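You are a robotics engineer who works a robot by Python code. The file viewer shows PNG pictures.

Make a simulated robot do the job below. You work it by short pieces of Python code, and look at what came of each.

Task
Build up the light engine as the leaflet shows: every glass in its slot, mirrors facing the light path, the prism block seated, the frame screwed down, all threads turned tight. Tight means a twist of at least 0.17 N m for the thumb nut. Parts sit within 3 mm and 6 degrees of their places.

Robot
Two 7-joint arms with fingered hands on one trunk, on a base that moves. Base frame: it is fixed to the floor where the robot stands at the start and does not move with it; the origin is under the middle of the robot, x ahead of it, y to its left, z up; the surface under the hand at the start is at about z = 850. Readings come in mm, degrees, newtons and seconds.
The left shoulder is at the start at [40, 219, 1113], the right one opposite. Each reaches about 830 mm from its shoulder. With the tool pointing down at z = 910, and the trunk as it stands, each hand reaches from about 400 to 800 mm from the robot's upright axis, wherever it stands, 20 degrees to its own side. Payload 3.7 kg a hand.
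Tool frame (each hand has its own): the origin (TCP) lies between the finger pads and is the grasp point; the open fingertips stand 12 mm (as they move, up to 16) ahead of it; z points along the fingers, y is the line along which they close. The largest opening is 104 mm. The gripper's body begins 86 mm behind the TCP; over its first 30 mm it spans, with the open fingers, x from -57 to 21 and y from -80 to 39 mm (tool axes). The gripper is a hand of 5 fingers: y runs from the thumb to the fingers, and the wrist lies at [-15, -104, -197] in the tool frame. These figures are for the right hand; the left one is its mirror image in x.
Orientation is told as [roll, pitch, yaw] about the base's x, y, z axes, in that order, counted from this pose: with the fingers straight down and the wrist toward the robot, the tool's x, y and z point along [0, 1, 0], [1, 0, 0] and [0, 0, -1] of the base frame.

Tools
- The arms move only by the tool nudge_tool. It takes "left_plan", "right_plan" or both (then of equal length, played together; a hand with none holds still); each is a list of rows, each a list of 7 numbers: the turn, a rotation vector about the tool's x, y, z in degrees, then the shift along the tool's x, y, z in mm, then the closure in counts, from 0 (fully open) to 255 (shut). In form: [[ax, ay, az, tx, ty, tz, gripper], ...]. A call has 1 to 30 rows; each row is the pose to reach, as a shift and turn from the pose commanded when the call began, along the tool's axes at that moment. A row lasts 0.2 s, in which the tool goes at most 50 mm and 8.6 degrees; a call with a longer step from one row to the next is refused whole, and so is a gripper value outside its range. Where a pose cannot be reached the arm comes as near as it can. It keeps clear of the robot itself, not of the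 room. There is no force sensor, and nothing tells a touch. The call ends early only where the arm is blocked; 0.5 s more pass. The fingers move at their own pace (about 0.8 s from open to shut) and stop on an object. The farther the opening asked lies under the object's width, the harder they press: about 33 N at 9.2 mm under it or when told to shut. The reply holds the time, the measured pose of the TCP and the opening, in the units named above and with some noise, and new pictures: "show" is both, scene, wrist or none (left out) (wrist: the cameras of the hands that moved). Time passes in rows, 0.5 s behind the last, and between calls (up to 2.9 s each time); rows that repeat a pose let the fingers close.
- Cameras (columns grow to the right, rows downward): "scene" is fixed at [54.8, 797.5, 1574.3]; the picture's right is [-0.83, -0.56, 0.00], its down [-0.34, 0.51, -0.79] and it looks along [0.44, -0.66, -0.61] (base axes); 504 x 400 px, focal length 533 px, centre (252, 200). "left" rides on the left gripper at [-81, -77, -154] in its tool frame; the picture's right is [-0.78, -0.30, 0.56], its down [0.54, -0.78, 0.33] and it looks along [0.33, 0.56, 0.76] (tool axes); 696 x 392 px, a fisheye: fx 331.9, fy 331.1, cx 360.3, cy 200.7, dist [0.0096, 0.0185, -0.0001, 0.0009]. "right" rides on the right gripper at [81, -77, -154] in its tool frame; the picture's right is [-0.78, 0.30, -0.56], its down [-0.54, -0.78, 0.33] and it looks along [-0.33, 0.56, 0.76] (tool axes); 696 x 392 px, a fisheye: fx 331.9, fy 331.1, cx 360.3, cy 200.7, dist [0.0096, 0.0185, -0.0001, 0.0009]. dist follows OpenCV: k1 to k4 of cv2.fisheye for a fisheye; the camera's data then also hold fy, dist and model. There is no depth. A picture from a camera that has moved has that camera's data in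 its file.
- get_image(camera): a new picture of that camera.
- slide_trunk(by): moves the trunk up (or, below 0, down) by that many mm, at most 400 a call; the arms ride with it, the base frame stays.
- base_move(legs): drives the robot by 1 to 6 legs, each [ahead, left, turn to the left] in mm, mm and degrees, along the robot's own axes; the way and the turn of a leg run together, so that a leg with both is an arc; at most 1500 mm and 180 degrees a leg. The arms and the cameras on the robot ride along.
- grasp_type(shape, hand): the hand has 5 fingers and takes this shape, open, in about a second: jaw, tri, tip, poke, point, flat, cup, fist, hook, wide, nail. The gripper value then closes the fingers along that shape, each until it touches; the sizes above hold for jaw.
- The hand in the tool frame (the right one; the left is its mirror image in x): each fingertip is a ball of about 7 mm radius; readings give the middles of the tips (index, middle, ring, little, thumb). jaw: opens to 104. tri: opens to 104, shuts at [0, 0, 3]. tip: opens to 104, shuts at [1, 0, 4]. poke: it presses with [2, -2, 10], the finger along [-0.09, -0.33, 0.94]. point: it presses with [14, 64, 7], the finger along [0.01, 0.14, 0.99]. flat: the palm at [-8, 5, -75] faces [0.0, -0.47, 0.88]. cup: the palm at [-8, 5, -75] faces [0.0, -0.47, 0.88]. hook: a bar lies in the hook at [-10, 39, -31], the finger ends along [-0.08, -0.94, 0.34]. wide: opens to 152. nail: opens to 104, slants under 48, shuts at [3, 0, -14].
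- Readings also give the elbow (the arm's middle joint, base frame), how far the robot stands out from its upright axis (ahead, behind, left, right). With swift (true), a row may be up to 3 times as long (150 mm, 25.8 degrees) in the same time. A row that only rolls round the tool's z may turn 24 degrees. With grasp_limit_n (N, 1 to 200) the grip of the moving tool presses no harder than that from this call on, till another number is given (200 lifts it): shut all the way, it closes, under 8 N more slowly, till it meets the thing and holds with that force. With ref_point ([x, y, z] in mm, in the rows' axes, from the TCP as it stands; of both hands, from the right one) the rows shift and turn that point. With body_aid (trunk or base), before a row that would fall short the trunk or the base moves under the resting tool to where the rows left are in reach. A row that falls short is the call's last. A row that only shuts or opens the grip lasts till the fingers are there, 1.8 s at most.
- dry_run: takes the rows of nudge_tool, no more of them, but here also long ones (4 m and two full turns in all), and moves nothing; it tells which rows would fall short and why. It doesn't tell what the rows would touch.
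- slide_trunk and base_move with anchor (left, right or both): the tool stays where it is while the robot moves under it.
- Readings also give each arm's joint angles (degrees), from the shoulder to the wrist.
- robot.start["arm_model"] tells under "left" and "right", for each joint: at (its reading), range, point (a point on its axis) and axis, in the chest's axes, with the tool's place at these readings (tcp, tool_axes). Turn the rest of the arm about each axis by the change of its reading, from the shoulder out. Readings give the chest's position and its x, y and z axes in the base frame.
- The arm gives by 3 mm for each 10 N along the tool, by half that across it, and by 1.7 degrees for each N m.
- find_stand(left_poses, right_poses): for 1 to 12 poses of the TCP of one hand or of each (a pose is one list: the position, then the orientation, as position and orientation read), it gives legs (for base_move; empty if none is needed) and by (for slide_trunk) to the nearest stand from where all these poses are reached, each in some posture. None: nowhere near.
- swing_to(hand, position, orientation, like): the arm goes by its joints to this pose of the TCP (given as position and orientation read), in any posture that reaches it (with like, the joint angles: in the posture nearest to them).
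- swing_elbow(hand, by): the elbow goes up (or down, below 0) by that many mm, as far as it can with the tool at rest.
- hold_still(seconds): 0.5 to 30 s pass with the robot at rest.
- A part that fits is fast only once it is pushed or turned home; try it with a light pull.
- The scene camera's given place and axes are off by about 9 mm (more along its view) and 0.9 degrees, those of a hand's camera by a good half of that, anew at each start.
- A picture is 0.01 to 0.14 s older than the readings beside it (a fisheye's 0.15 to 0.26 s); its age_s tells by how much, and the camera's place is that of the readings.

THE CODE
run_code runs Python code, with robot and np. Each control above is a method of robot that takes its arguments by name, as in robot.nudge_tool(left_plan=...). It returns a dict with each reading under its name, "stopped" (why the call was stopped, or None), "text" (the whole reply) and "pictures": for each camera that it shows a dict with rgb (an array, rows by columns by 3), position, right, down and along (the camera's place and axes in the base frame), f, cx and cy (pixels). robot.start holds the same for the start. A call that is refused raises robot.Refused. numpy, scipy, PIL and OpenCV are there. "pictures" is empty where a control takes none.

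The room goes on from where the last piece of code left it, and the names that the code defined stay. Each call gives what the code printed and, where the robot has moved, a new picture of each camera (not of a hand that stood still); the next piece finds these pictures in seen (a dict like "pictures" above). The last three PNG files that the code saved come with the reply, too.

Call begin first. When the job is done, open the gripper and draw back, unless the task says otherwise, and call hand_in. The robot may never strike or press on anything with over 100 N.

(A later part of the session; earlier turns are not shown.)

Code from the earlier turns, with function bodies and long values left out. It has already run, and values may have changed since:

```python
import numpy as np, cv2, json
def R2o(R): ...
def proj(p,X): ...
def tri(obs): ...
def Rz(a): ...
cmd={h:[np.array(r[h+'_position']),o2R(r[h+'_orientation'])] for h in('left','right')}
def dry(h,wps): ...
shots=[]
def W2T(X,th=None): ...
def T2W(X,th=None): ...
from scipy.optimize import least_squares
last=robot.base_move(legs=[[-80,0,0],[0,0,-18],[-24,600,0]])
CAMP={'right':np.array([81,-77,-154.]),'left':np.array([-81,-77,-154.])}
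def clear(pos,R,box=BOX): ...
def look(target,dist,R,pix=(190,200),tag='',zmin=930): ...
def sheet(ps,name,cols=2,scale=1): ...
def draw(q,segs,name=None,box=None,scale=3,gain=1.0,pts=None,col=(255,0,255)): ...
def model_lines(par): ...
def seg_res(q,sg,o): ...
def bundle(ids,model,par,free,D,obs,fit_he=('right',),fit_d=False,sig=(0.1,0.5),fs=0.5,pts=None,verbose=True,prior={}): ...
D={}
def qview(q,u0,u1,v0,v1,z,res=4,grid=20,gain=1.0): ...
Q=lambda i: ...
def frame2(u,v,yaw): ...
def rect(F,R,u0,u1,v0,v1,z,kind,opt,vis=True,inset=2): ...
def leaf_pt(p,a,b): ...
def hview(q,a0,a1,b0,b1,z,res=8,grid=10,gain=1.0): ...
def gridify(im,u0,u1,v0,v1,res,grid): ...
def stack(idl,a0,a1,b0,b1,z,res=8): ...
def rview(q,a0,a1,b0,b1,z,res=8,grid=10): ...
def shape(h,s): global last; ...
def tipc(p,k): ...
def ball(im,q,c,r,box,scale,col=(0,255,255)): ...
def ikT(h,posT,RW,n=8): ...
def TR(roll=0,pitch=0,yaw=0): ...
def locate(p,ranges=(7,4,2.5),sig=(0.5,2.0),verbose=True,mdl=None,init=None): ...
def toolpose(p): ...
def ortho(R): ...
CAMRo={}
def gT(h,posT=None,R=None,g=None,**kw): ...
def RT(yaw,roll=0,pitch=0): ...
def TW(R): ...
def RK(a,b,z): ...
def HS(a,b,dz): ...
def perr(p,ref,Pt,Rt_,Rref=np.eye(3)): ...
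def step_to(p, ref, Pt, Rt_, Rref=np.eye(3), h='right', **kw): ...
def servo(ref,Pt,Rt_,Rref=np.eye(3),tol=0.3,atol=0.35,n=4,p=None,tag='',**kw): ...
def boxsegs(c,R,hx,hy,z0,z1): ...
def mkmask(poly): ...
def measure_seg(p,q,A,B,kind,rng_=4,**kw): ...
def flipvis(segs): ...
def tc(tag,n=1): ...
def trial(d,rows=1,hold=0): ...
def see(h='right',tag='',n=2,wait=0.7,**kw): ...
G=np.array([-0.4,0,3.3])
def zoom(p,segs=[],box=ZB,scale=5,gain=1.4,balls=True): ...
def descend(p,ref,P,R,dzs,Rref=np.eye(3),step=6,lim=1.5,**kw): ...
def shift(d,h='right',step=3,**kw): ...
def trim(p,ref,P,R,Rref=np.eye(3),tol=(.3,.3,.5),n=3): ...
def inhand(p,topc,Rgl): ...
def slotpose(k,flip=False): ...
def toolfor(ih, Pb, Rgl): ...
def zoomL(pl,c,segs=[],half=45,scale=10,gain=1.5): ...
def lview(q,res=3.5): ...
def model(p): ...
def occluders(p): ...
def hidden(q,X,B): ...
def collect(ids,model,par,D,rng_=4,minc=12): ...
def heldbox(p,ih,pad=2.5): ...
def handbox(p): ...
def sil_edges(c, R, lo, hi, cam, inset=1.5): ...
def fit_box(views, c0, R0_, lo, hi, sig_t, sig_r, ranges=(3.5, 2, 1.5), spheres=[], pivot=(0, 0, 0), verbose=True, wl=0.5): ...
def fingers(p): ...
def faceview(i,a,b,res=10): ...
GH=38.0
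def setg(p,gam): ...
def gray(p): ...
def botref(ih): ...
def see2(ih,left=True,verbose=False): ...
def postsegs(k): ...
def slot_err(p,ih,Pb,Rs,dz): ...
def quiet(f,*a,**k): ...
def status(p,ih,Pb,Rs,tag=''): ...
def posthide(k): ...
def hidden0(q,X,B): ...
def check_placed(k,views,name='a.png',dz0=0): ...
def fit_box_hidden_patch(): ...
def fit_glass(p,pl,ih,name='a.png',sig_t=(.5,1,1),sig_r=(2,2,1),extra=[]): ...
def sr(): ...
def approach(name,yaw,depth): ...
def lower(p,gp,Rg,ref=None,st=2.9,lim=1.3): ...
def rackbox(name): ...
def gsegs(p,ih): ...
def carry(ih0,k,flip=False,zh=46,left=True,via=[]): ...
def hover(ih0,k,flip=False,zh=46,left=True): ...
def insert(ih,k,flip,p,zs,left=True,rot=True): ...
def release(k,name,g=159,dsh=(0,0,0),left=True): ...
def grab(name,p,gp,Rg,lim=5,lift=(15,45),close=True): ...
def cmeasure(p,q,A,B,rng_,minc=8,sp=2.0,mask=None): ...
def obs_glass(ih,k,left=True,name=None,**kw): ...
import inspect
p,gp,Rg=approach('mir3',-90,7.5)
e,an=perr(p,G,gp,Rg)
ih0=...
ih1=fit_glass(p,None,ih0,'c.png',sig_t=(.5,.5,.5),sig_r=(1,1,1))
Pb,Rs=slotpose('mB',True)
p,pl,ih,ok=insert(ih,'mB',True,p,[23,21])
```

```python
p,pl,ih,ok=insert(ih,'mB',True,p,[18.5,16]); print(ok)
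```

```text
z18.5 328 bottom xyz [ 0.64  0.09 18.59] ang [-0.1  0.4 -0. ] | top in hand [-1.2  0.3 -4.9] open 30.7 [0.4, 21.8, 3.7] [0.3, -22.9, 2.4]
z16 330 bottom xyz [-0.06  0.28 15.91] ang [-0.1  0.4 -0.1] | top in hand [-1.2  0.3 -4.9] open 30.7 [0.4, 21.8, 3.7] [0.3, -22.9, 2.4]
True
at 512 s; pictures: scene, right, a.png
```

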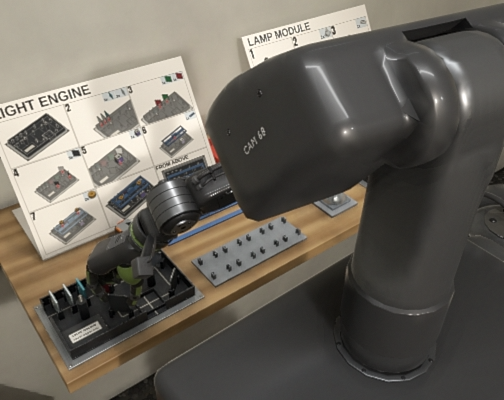

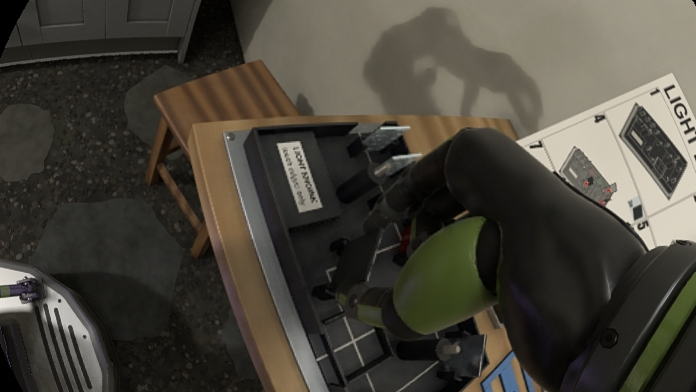

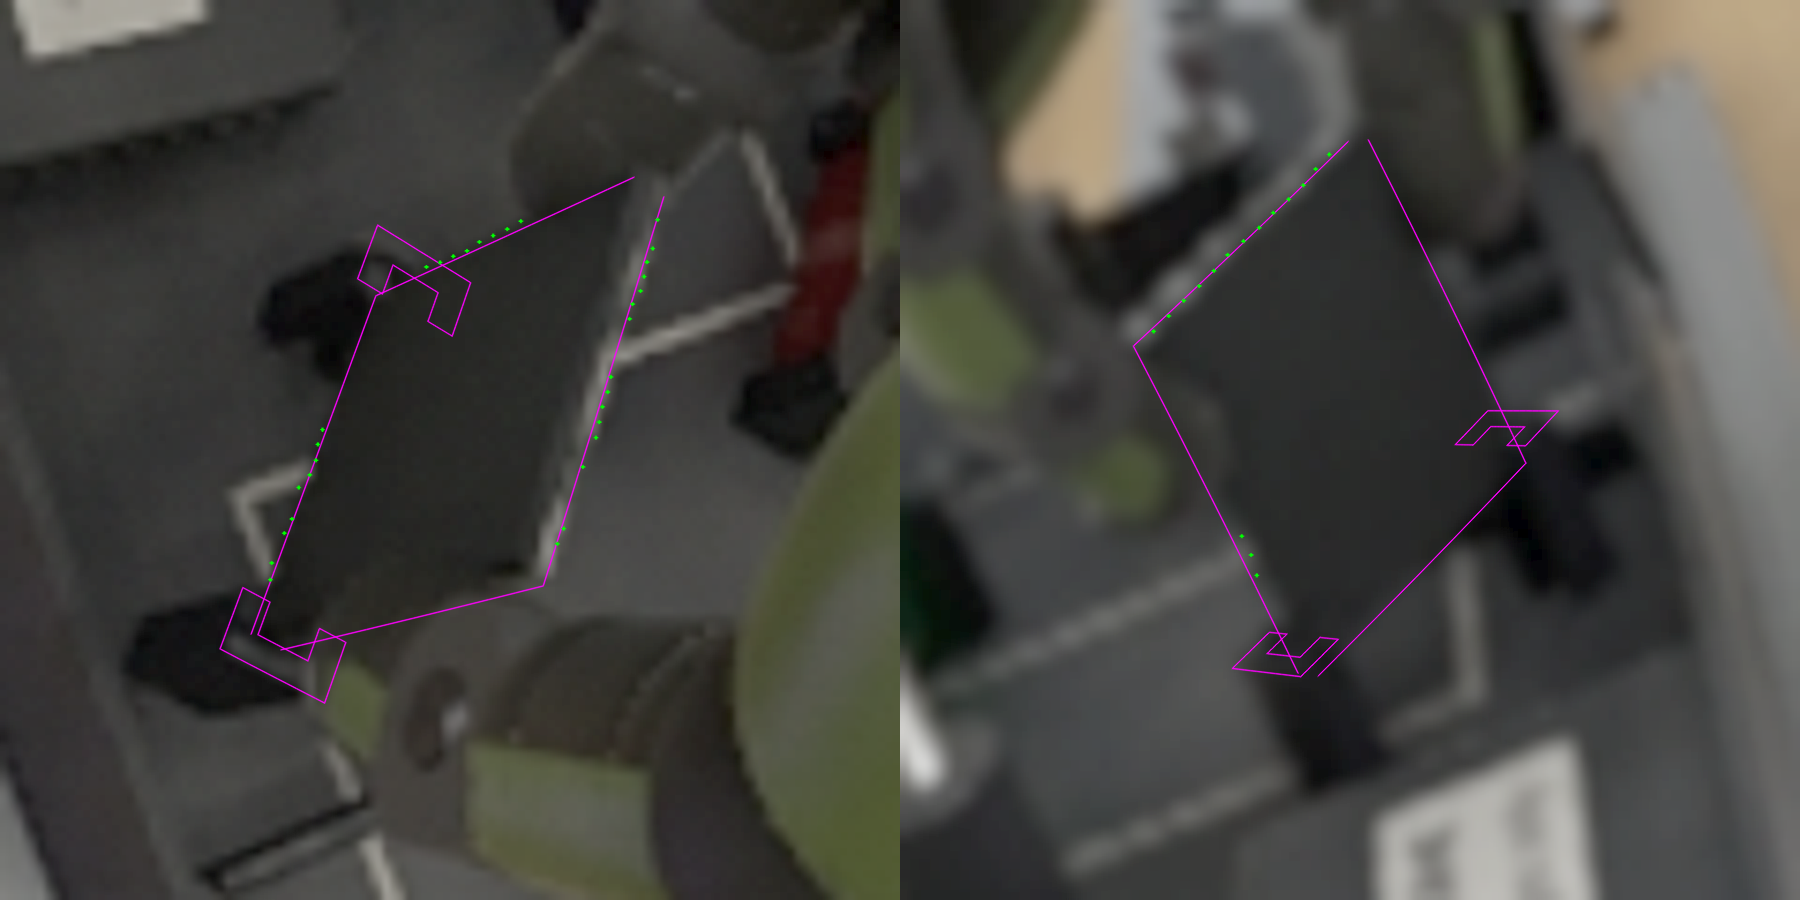

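```python
p,pl,ih,ok=insert(ih,'mB',True,p,[11,6,2.2]); print(ok)
```

```text
z11 332 bottom xyz [ 0.   -0.03 10.68] ang [-0.1  0.4 -0. ] | top in hand [-1.2  0.3 -4.9] open 30.7 [0.4, 21.8, 3.7] [0.3, -22.9, 2.4]
z6 334 bottom xyz [-0.11  0.78  6.07] ang [-0.2  0.4 -0. ] | top in hand [-1.2  0.3 -4.9] open 30.8 [0.4, 21.8, 3.7] [0.3, -22.9, 2.4]
z2.2 336 bottom xyz [-0.96  0.79  2.22] ang [-0.2  0.4 -0. ] | top in hand [-1.2  0.3 -4.9] open 30.8 [0.4, 21.8, 3.7] [0.3, -22.9, 2.4]
True
at 518 s; pictures: scene, right, a.png
```

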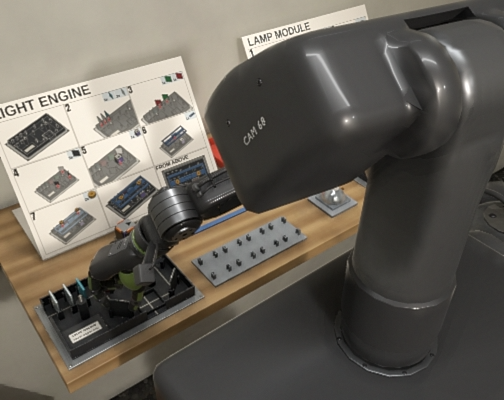

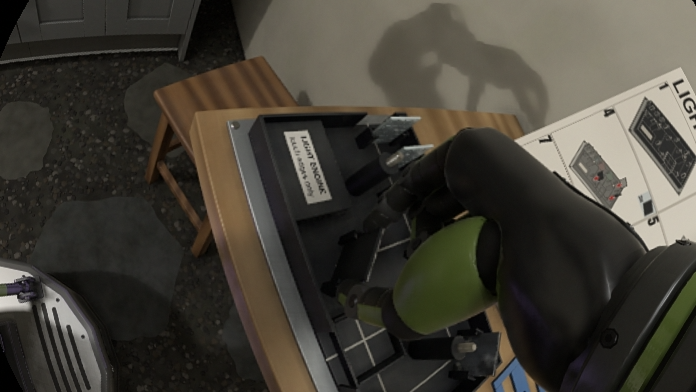

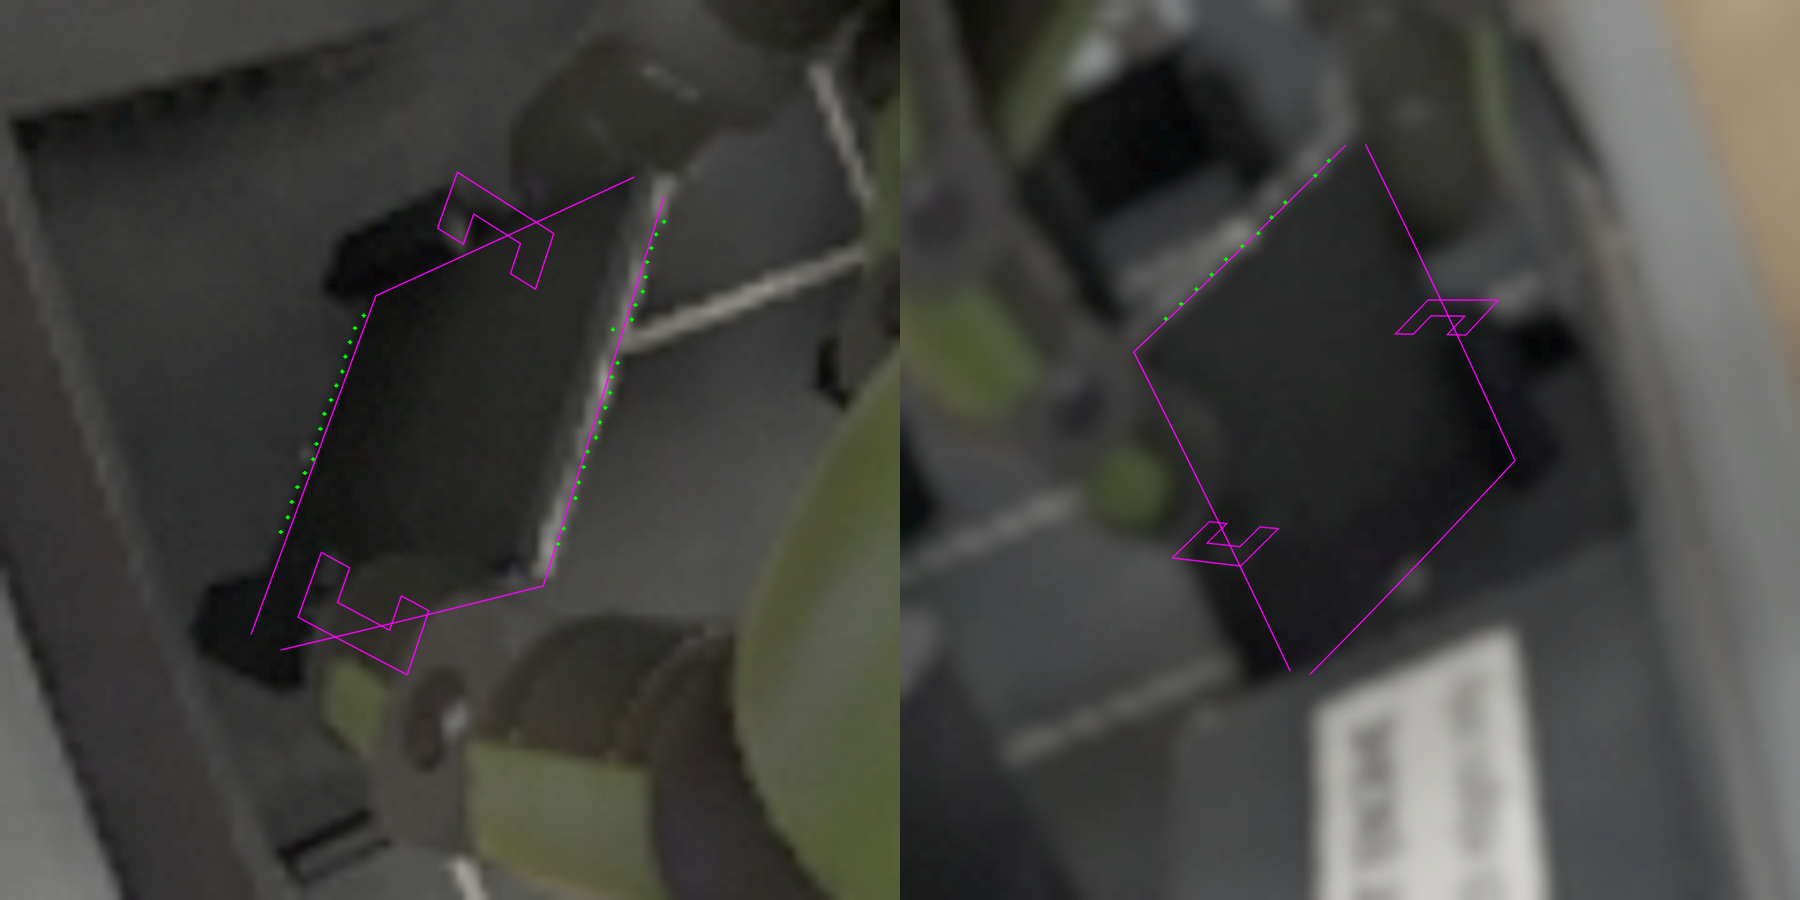

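```python
p=release('mB','mir3',160); FREEZE=False
```

```text
open 39.1 [0.2, 27.0, 3.7] [-1.0, -27.0, 3.4]
box d rot [ 0.02 -1.16 -0.34] t [-0.4  -0.1  -0.87] sd [0.78 0.22 0.48 0.18 0.28 0.41] n 61 med 0.12
mB top [-0.8  -0.11 38.93] bottom [-0.04 -0.1   0.94]
at 524 s; pictures: scene, right, a.png
```

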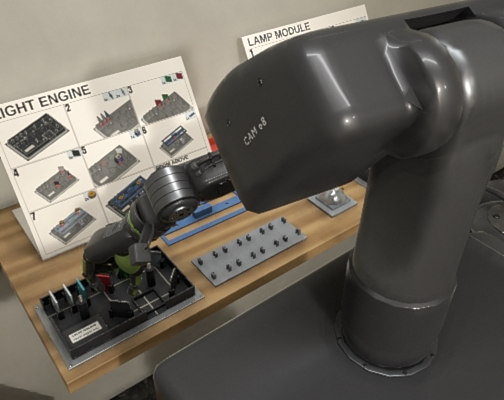

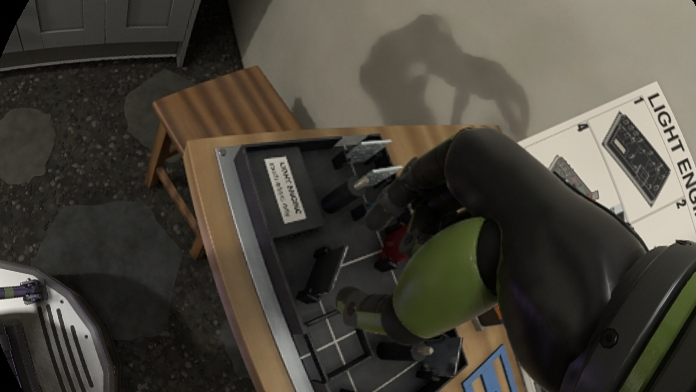

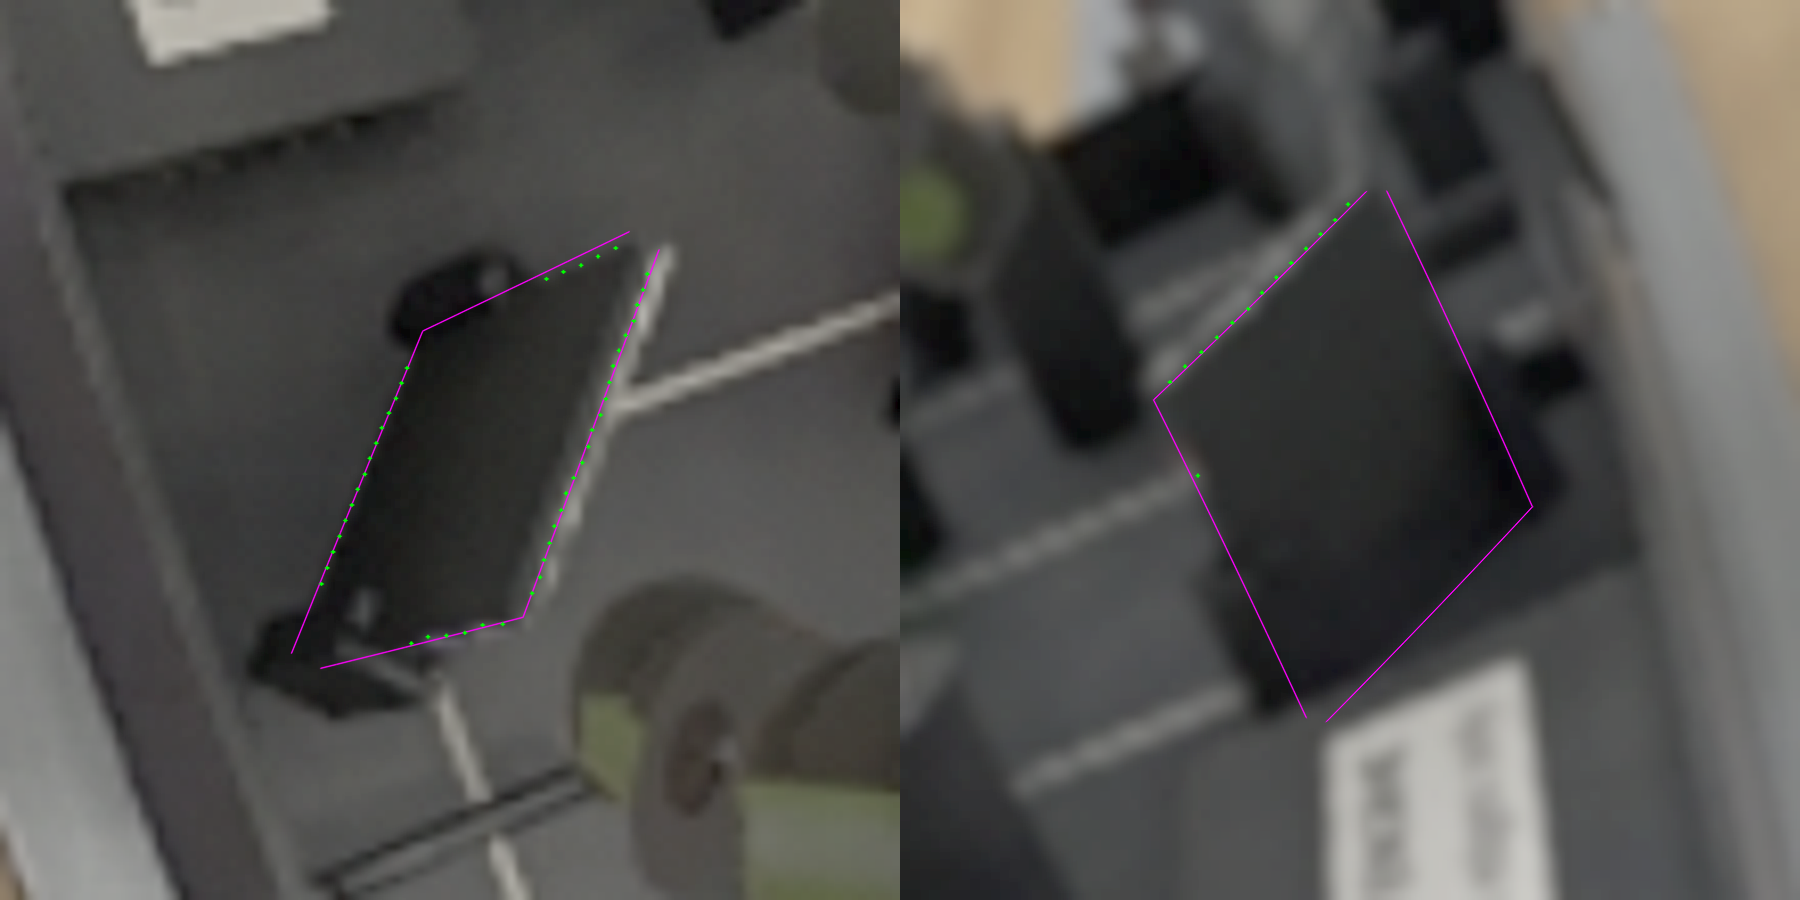

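```python
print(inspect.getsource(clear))
shift([0,0,50],step=12)
PV=[]
for yaw in (80,40,0,-40,-80):
    p=look([587,484,875],225,TR(0,0,yaw),pix=(250,230),tag='prism',zmin=950)
    if p is None: continue
    print(W2T(cmd['right'][0]).round())
    p=sr(); PV.append(p['id'])
ims=[]
for i in PV:
    q=Q(i); c=proj(q,np.array([587,484,875.])).astype(int); ims.append(draw(q,[],None,(c[0]-60,c[1]-60,c[0]+60,c[1]+60),5,1.3))
sheet(ims,'a.png',3)
```

```text
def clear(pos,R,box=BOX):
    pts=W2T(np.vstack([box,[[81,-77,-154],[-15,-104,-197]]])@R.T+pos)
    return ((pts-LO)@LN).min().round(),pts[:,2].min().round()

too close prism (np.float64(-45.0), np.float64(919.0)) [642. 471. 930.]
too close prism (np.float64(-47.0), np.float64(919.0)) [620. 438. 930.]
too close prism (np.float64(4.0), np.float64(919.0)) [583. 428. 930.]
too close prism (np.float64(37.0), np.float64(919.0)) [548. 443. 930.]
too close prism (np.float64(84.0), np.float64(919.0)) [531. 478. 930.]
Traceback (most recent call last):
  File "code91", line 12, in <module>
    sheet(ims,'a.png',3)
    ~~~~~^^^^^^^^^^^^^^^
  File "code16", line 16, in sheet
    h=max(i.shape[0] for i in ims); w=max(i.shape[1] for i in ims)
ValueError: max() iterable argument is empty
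at 526 s; pictures: scene, right
```

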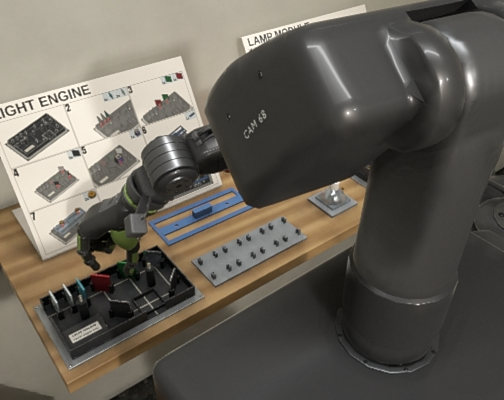

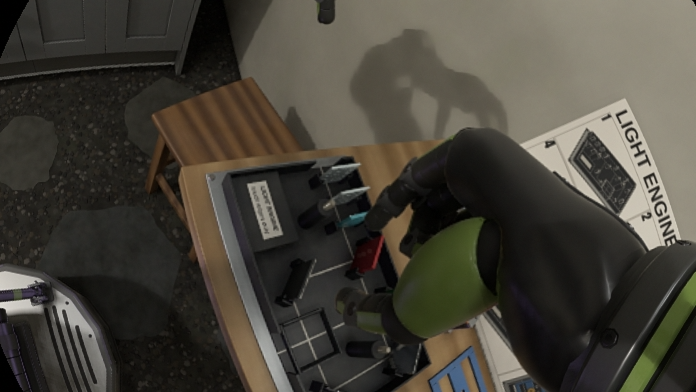

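```python
def pixof(t,R,X,h='right'):
    q=dict(Q(shots[-2]['id'] if shots[-2]['cam']==h else [s for s in shots if s['cam']==h and s['id'] in D][-1]['id']))
    Rc=R@CAMRo[h]; q['position']=t+R@CAMP[h]; q['right'],q['down'],q['along']=Rc.T
    return proj(q,np.array(X,float)).round(),np.linalg.norm(q['position']-X).round(),q['position'].round()
X=np.array([587,484,875.])
for yaw,t in [(70,(550,440,945)),(30,(530,440,945)),(0,(520,440,945)),(-40,(520,440,945)),(-80,(520,450,945)),(-80,(530,390,940)),(100,(560,500,950))]:
    t=np.array(t,float); print(yaw,t,pixof(t,RT(yaw),X),clear(T2W(t),TR(0,0,yaw)),dry('right',[(T2W(t),TR(0,0,yaw))])[:30])
```

```text
70 [550. 440. 945.] (array([351., 232.]), np.float64(278.0), array([ 448.,  395., 1099.])) (np.float64(35.0), np.float64(934.0)) every row is in reach
right fi
30 [530. 440. 945.] (array([330., 198.]), np.float64(278.0), array([ 423.,  472., 1099.])) (np.float64(41.0), np.float64(934.0)) every row is in reach
right fi
0 [520. 440. 945.] (array([294., 179.]), np.float64(269.0), array([ 443.,  521., 1099.])) (np.float64(67.0), np.float64(934.0)) every row is in reach
right fi
-40 [520. 440. 945.] (array([233., 199.]), np.float64(245.0), array([ 513.,  552., 1099.])) (np.float64(69.0), np.float64(934.0)) every row is in reach
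right fi
-80 [520. 450. 945.] (array([208., 255.]), np.float64(231.0), array([ 586.,  540., 1099.])) (np.float64(101.0), np.float64(934.0)) every row is in reach
right fi
-80 [530. 390. 940.] (array([165., 337.]), np.float64(219.0), array([ 596.,  480., 1094.])) (np.float64(90.0), np.float64(929.0)) every row is in reach
right fi
100 [560. 500. 950.] (array([321., 317.]), np.float64(258.0), array([ 494.,  410., 1104.])) (np.float64(38.0), np.float64(939.0)) right hand would fall short: r
at 526 s; pictures: scene
```

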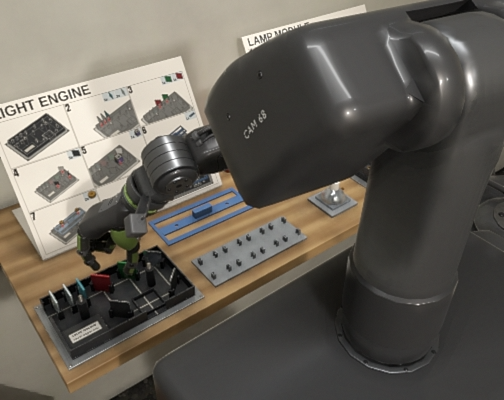

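```python
PV=[]
gT('right',np.array([500,450,980.]),TR(0,0,50),step=25,astep=6)
for yaw,t in [(70,(545,435,945)),(30,(530,430,945)),(-10,(520,440,945)),(-50,(520,440,945)),(-80,(545,420,945))]:
    gT('right',np.array(t,float),TR(0,0,yaw),step=20,astep=6); print(last['right_joint angles'])
    p=sr(); PV.append(p['id']); print(D[p['id']].round(2))
ims=[]
for i in PV:
    q=Q(i); c=proj(q,np.array([587,484,875.])).astype(int); ims.append(draw(q,[],None,(c[0]-55,c[1]-55,c[0]+55,c[1]+55),6,1.3))
sheet(ims,'a.png',3); print(PV)
```

```text
right t 528.1 pos [617.8 267.4 978.4] ori [0.1, -0.1, 31.2] open 39.1 err [ 0.4  0.2 -1.6] [ 0.1 -0.  -0.2]
right t 529.5 pos [655.8 240.2 944.7] ori [-0.3, 0.2, 51.3] open 39.1 err [ 0.6  1.6 -0.3] [-0.3 -0.1 -0.1]
[81.2, 20.9, -83.3, 39.8, 112.9, -63.8, -59.0]
[ 0.04  0.14 -0.11  1.07  1.4   0.31]
right t 532.1 pos [639.9 239.4 946.4] ori [-0.2, -0.1, 11.5] open 39.1 err [0.5 0.8 1.4] [-0.2 -0.1  0.1]
[91.1, 32.8, -105.1, 73.9, 84.2, -40.2, 17.1]
[ 0.11  0.12 -0.12  0.74  0.7  -0.54]
right t 534.7 pos [633.  251.8 943.8] ori [0.0, 0.1, -28.5] open 39.1 err [-0.1  0.5 -1.2] [0.  0.1 0.1]
[94.7, 26.0, -109.8, 81.2, 58.8, -61.1, 79.8]
[ 0.07  0.02 -0.07  0.91  0.61  0.96]
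right t 537.9 pos [632.7 251.5 943.7] ori [0.1, 0.0, -68.5] open 39.1 err [-0.4  0.2 -1.3] [ 0.  -0.1  0.1]
[92.5, 12.9, -108.5, 66.5, 63.4, -85.0, 109.4]
[ 0.09 -0.01 -0.03  0.34 -0.45  1.72]
right t 541.0 pos [652.2 223.7 944.4] ori [-0.2, -0.1, -98.7] open 39.1 err [ 1.8 -0.7 -0.6] [-0.1  0.2 -0.1]
[86.6, -4.1, -104.9, 25.6, 67.3, -94.4, 111.7]
[ 0.1   0.34 -0.2   2.58 -0.25  1.65]
[340, 341, 342, 343, 344]
at 542 s; pictures: scene, right, a.png
```

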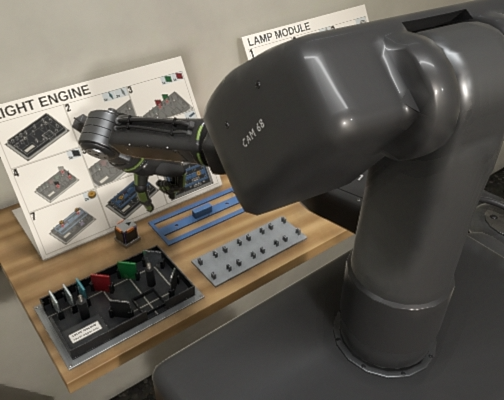

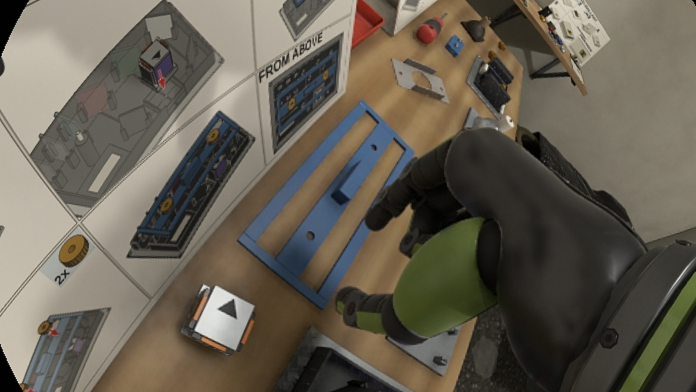

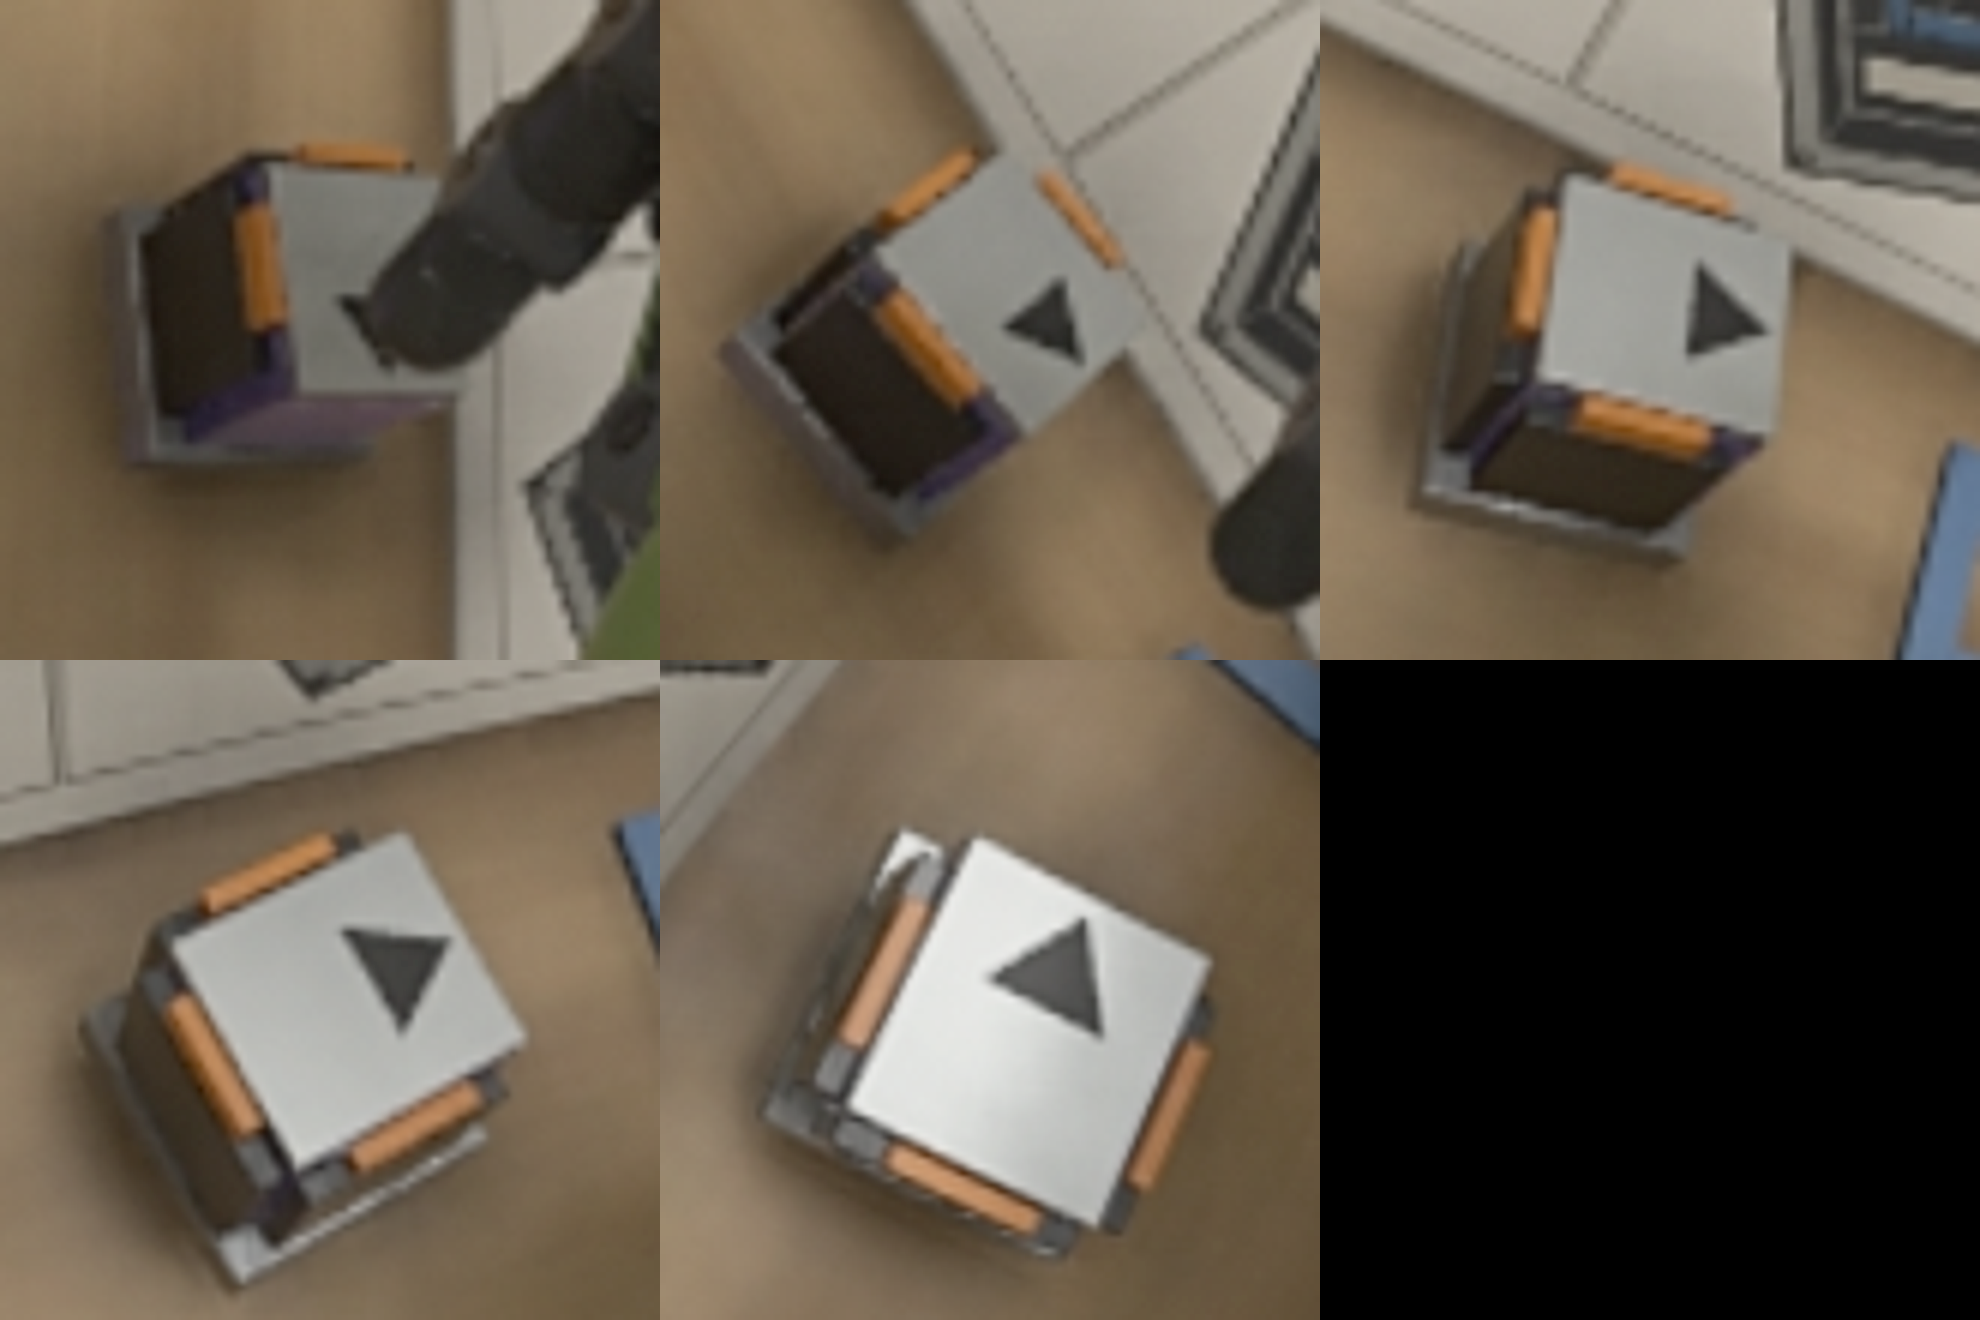

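```python
def tp(k,xy):
    q=Q(PV[k]); c=proj(q,np.array([587,484,875.])).astype(int)
    return q,(np.array(xy,float)-[660*(k%3),660*(k//3)]+.5)/6-.5+c-55
cor={'A':[(2,(1567,172)),(3,(172,940)),(4,(848,1106))],
'B':[(2,(1795,243)),(3,(403,833)),(4,(977,836))],
'C':[(2,(1772,432)),(3,(527,1040)),(4,(1212,963)),(0,(297,392)),(1,(1022,432))],
'D':[(2,(1540,375)),(3,(296,1162)),(4,(1100,1226)),(0,(270,165)),(1,(873,248))],
'A1':[(2,(1462,243)),(3,(80,1015)),(4,(765,1108))],
'D1':[(2,(1422,487)),(3,(238,1278)),(4,(1060,1255)),(0,(128,210)),(1,(733,335))],
'C1':[(2,(1688,545)),(3,(486,1137)),(0,(150,452)),(1,(910,525))]}
PT={}
for k,o in cor.items():
    X,r=tri([tp(*a) for a in o]); PT[k]=X; print(k,X.round(2),r)
for a,b in('AB','BC','CD','DA'): d=PT[b]-PT[a]; print(a,b,np.linalg.norm(d).round(1),np.degrees(np.arctan2(d[1],d[0])).round(1))
for a,b in(('A1','D1'),('D1','C1')): d=PT[b]-PT[a]; print(a,b,np.linalg.norm(d).round(1),np.degrees(np.arctan2(d[1],d[0])).round(1))
print(np.mean([PT[k] for k in 'ABCD'],0),(PT['A1']+PT['C1'])/2)
```

```text
A [594.41 504.26 889.95] [[0.8, 0.3], [-0.5, 0.2], [-0.3, 0.4]]
B [599.67 474.05 889.58] [[-0.2, 0.1], [0.2, -0.4], [0.0, 0.2]]
C [572.45 469.63 889.56] [[0.1, 0.9], [-0.6, 0.1], [-0.3, 0.3], [0.3, -0.5], [1.0, 0.5]]
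D [567.13 499.45 890.02] [[-0.0, -0.1], [0.1, 0.7], [-0.5, 0.6], [0.2, -0.1], [0.7, 0.6]]
A1 [598.59 509.62 856.31] [[0.5, 0.5], [0.5, -0.1], [-1.1, 0.9]]
D1 [561.9  503.13 858.16] [[0.7, 0.6], [-0.1, 0.2], [-0.9, 0.5], [-0.5, -0.4], [0.8, 0.1]]
C1 [567.94 467.63 860.17] [[-0.1, 0.7], [-0.4, 0.1], [1.2, -0.5], [-0.1, 0.9]]
A B 30.7 -80.1
B C 27.6 -170.8
C D 30.3 100.1
D A 27.7 10.0
A1 D1 37.3 -170.0
D1 C1 36.1 -80.4
[583.41473047 486.84903392 889.77825855] [583.26422862 488.6274382  858.24080267]
at 542 s; pictures: none, as the robot has not moved
```

```python
pp=dict(cu=583.1,cv=488.2,yaw=-80.,zt=889.8,x0=-13.8,x1=16.7,hy=13.85,bx=18.5,by=18.5,zb=856.5,z0=851.0)
def pframe(pp): return np.array([pp['cu'],pp['cv'],0]),Rz(pp['yaw'])
def pedges(pp,c=None,R=None):
    if c is None: c,R=pframe(pp)
    F=lambda x,y,z:c+R@[x,y,z]; E={}
    x0,x1,h,z=pp['x0'],pp['x1'],pp['hy'],pp['zt']
    E['tF']=(F(x1,-h,z),F(x1,h,z));E['tB']=(F(x0,-h,z),F(x0,h,z));E['tL']=(F(x0,h,z),F(x1,h,z));E['tR']=(F(x0,-h,z),F(x1,-h,z))
    for n,z in(('b',pp['zb']),('g',pp['z0'])):
        a,b=pp['bx'],pp['by']
        E[n+'F']=(F(a,-b,z),F(a,b,z));E[n+'B']=(F(-a,-b,z),F(-a,b,z));E[n+'L']=(F(-a,b,z),F(a,b,z));E[n+'R']=(F(-a,-b,z),F(a,-b,z))
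    return E
def pshow(pp,ids,name='a.png',half=42,sc=7.8):
    ims=[]
    for i in ids:
        q=Q(i); c=proj(q,np.array([pp['cu'],pp['cv'],pp['zt']-19])).astype(int); ims.append(draw(q,list(pedges(pp).values()),None,(c[0]-half,c[1]-half,c[0]+half,c[1]+half),sc,1.5))
    sheet(ims,name,3)
pshow(pp,PV)
```

```text
at 542 s; pictures: a.png
```

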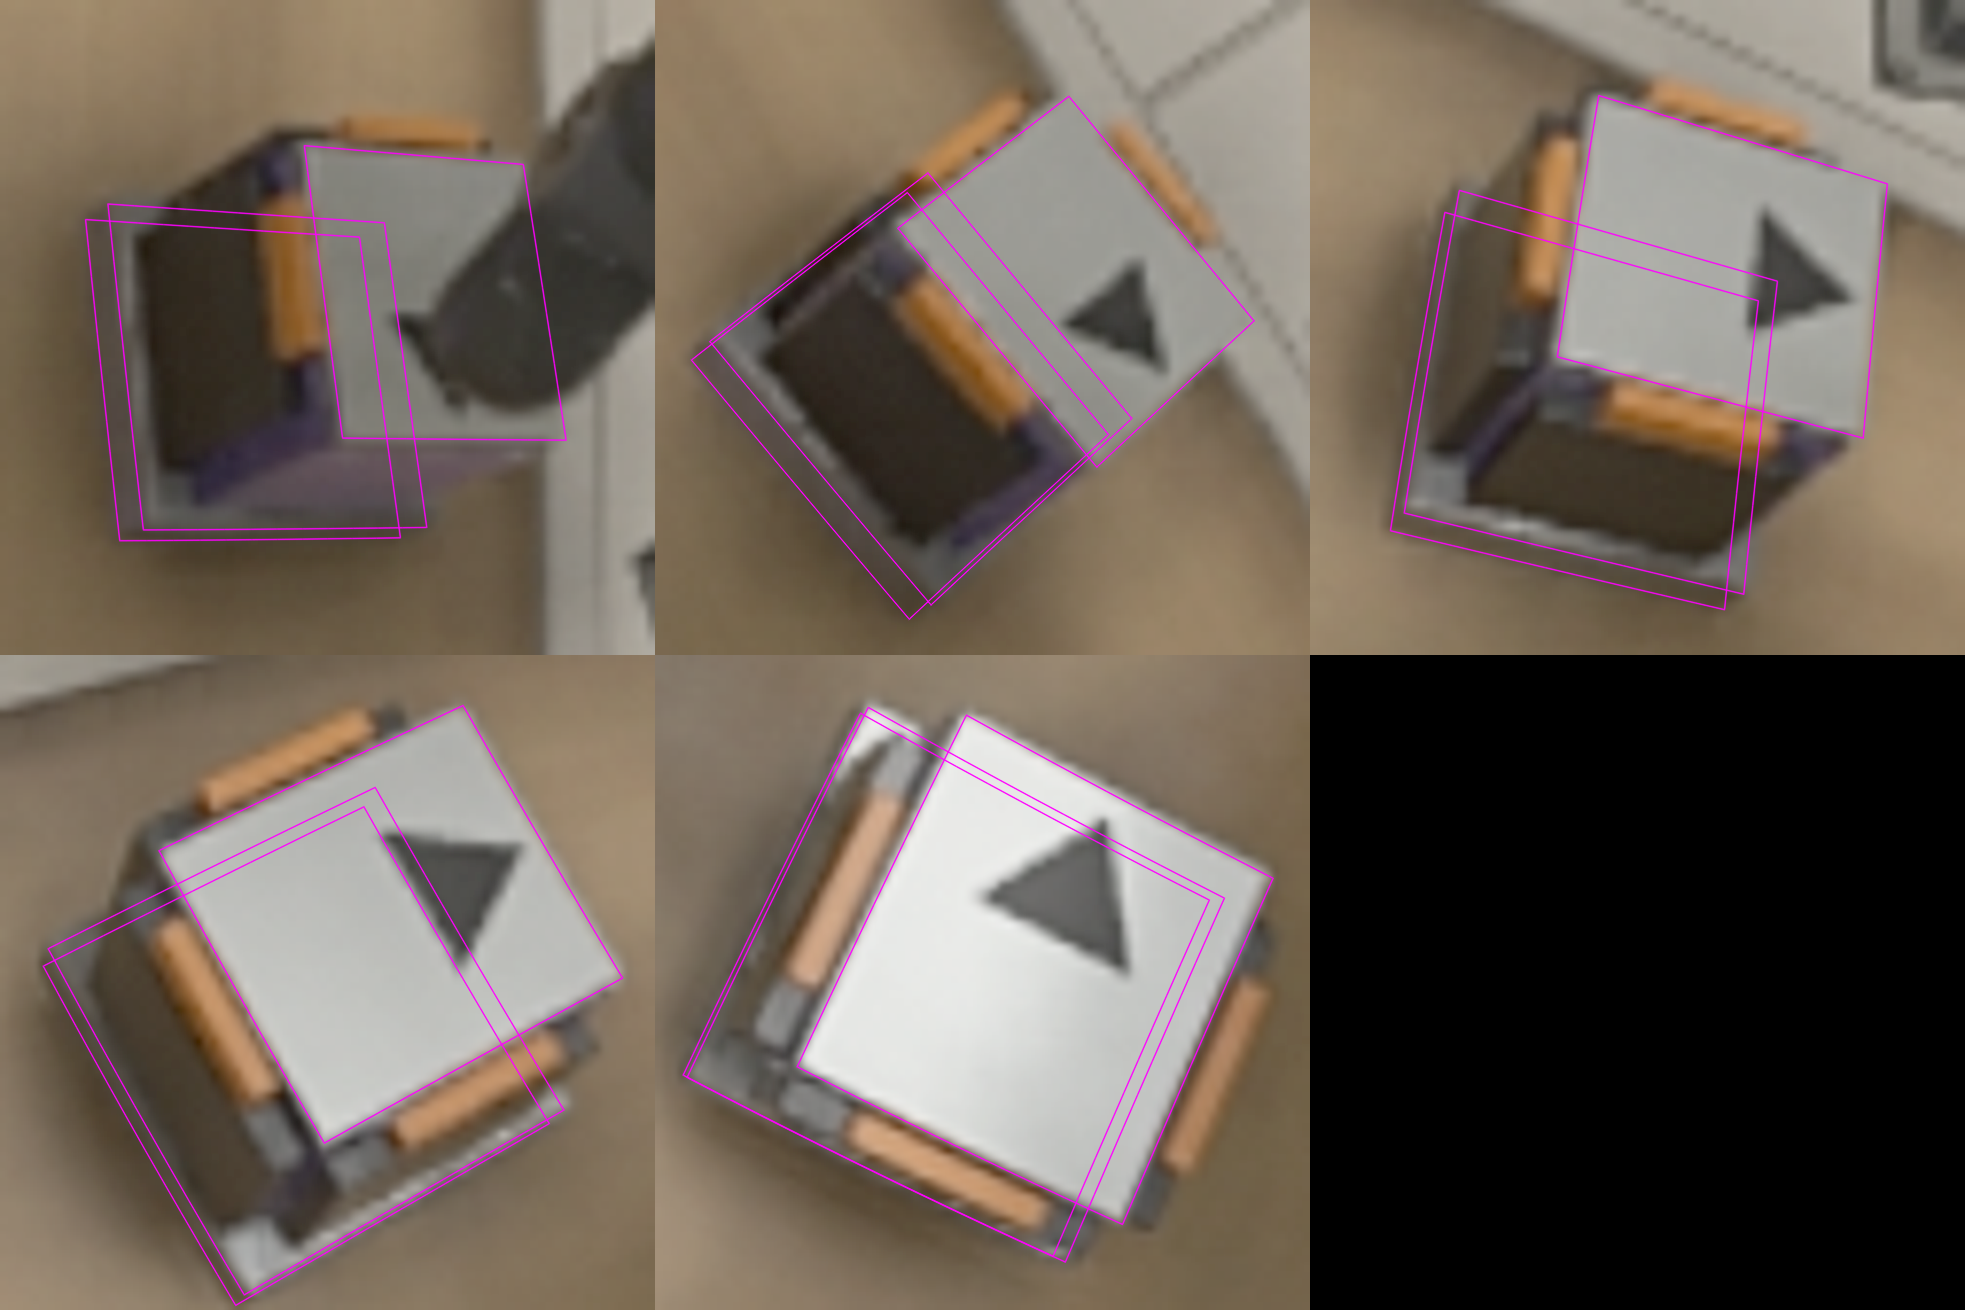

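```python
VIS={340:{'tB':(0,.5),'tF':(0,.6),'bR':(0,1),'gR':(0,1),'bF':(0,.8),'gF':(0,.8)},341:{'tF':(0,1),'tB':(0,1),'bR':(0,1),'gR':(0,1),'gF':(0,.3),'gB':(0,.2)},
342:{'tF':(0,1),'tB':(0,1),'tR':(0,1),'tL':(0,1),'bR':(0,1),'gR':(0,1),'gB':(0,1)},343:{'tF':(0,1),'tB':(0,1),'tR':(0,1),'tL':(0,1),'gB':(0,1),'bR':(0,1),'bL':(0,.15)},
344:{'tF':(0,1),'tB':(0,1),'tR':(0,1),'tL':(0,1),'bL':(0,1),'gB':(0,1),'bF':(.85,1)}}
pp['zb']=857.8
keys=['cu','cv','yaw','zt','x0','x1','hy','bx','by','zb']
for rg in(2,1.5,1.2):
    E=pedges(pp); ob=[]
    for i,vs in VIS.items():
        for k,(s0,s1) in vs.items():
            m=cmeasure(shots[i],Q(i),*E[k],rg,minc=5)
            if m is None: continue
            ok=(m[0]>max(s0,.04))&(m[0]<min(s1,.96))
            if ok.any(): ob.append((Q(i),k,(0,0)+tuple(a[ok] for a in m),i))
    def f(x):
        d=dict(pp); d.update(zip(keys,x)); E=pedges(d); r=np.concatenate([seg_res(q,E[k],o) for q,k,o,_ in ob]); return np.r_[r,(d['bx']-d['by'])*5]
    s=least_squares(f,[pp[k] for k in keys],loss='cauchy',f_scale=.4); pp.update(zip(keys,s.x))
print({k:round(v,2) for k,v in pp.items()}); E=pedges(pp)
print([(i,k,round(float(np.median(seg_res(q,E[k],o))),2)) for q,k,o,i in ob])
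pshow(pp,PV)
ids=[s['id'] for s in shots if s['cam']=='right' and s['id'] in D]; print(ids[-30:])
```

```text
{'cu': np.float64(583.3), 'cv': np.float64(487.65), 'yaw': np.float64(-79.95), 'zt': np.float64(889.39), 'x0': np.float64(-14.25), 'x1': np.float64(16.28), 'hy': np.float64(13.78), 'bx': np.float64(19.13), 'by': np.float64(19.09), 'zb': np.float64(862.06), 'z0': 851.0}
[(340, 'tB', 0.3), (340, 'tF', 0.3), (340, 'bR', -0.1), (340, 'gR', -0.25), (340, 'bF', -0.16), (340, 'gF', 1.02), (341, 'tF', 0.3), (341, 'tB', 0.4), (341, 'bR', -0.02), (341, 'gR', 0.04), (341, 'gF', 0.52), (341, 'gB', 0.97), (342, 'tF', 0.25), (342, 'tB', 0.34), (342, 'tR', 0.07), (342, 'tL', 0.11), (342, 'bR', 0.71), (342, 'gR', 0.15), (342, 'gB', 0.85), (343, 'tF', -0.09), (343, 'tB', -0.1), (343, 'tR', -0.09), (343, 'tL', -0.08), (343, 'gB', -0.22), (343, 'bR', -0.23), (344, 'tF', -0.2), (344, 'tB', -0.18), (344, 'tR', 0.11), (344, 'tL', 0.1), (344, 'bL', -0.24), (344, 'gB', 0.3)]
[299, 301, 303, 305, 307, 309, 310, 311, 312, 313, 314, 315, 316, 317, 318, 320, 322, 324, 326, 328, 330, 332, 334, 336, 338, 340, 341, 342, 343, 344]
at 542 s; pictures: a.png
```

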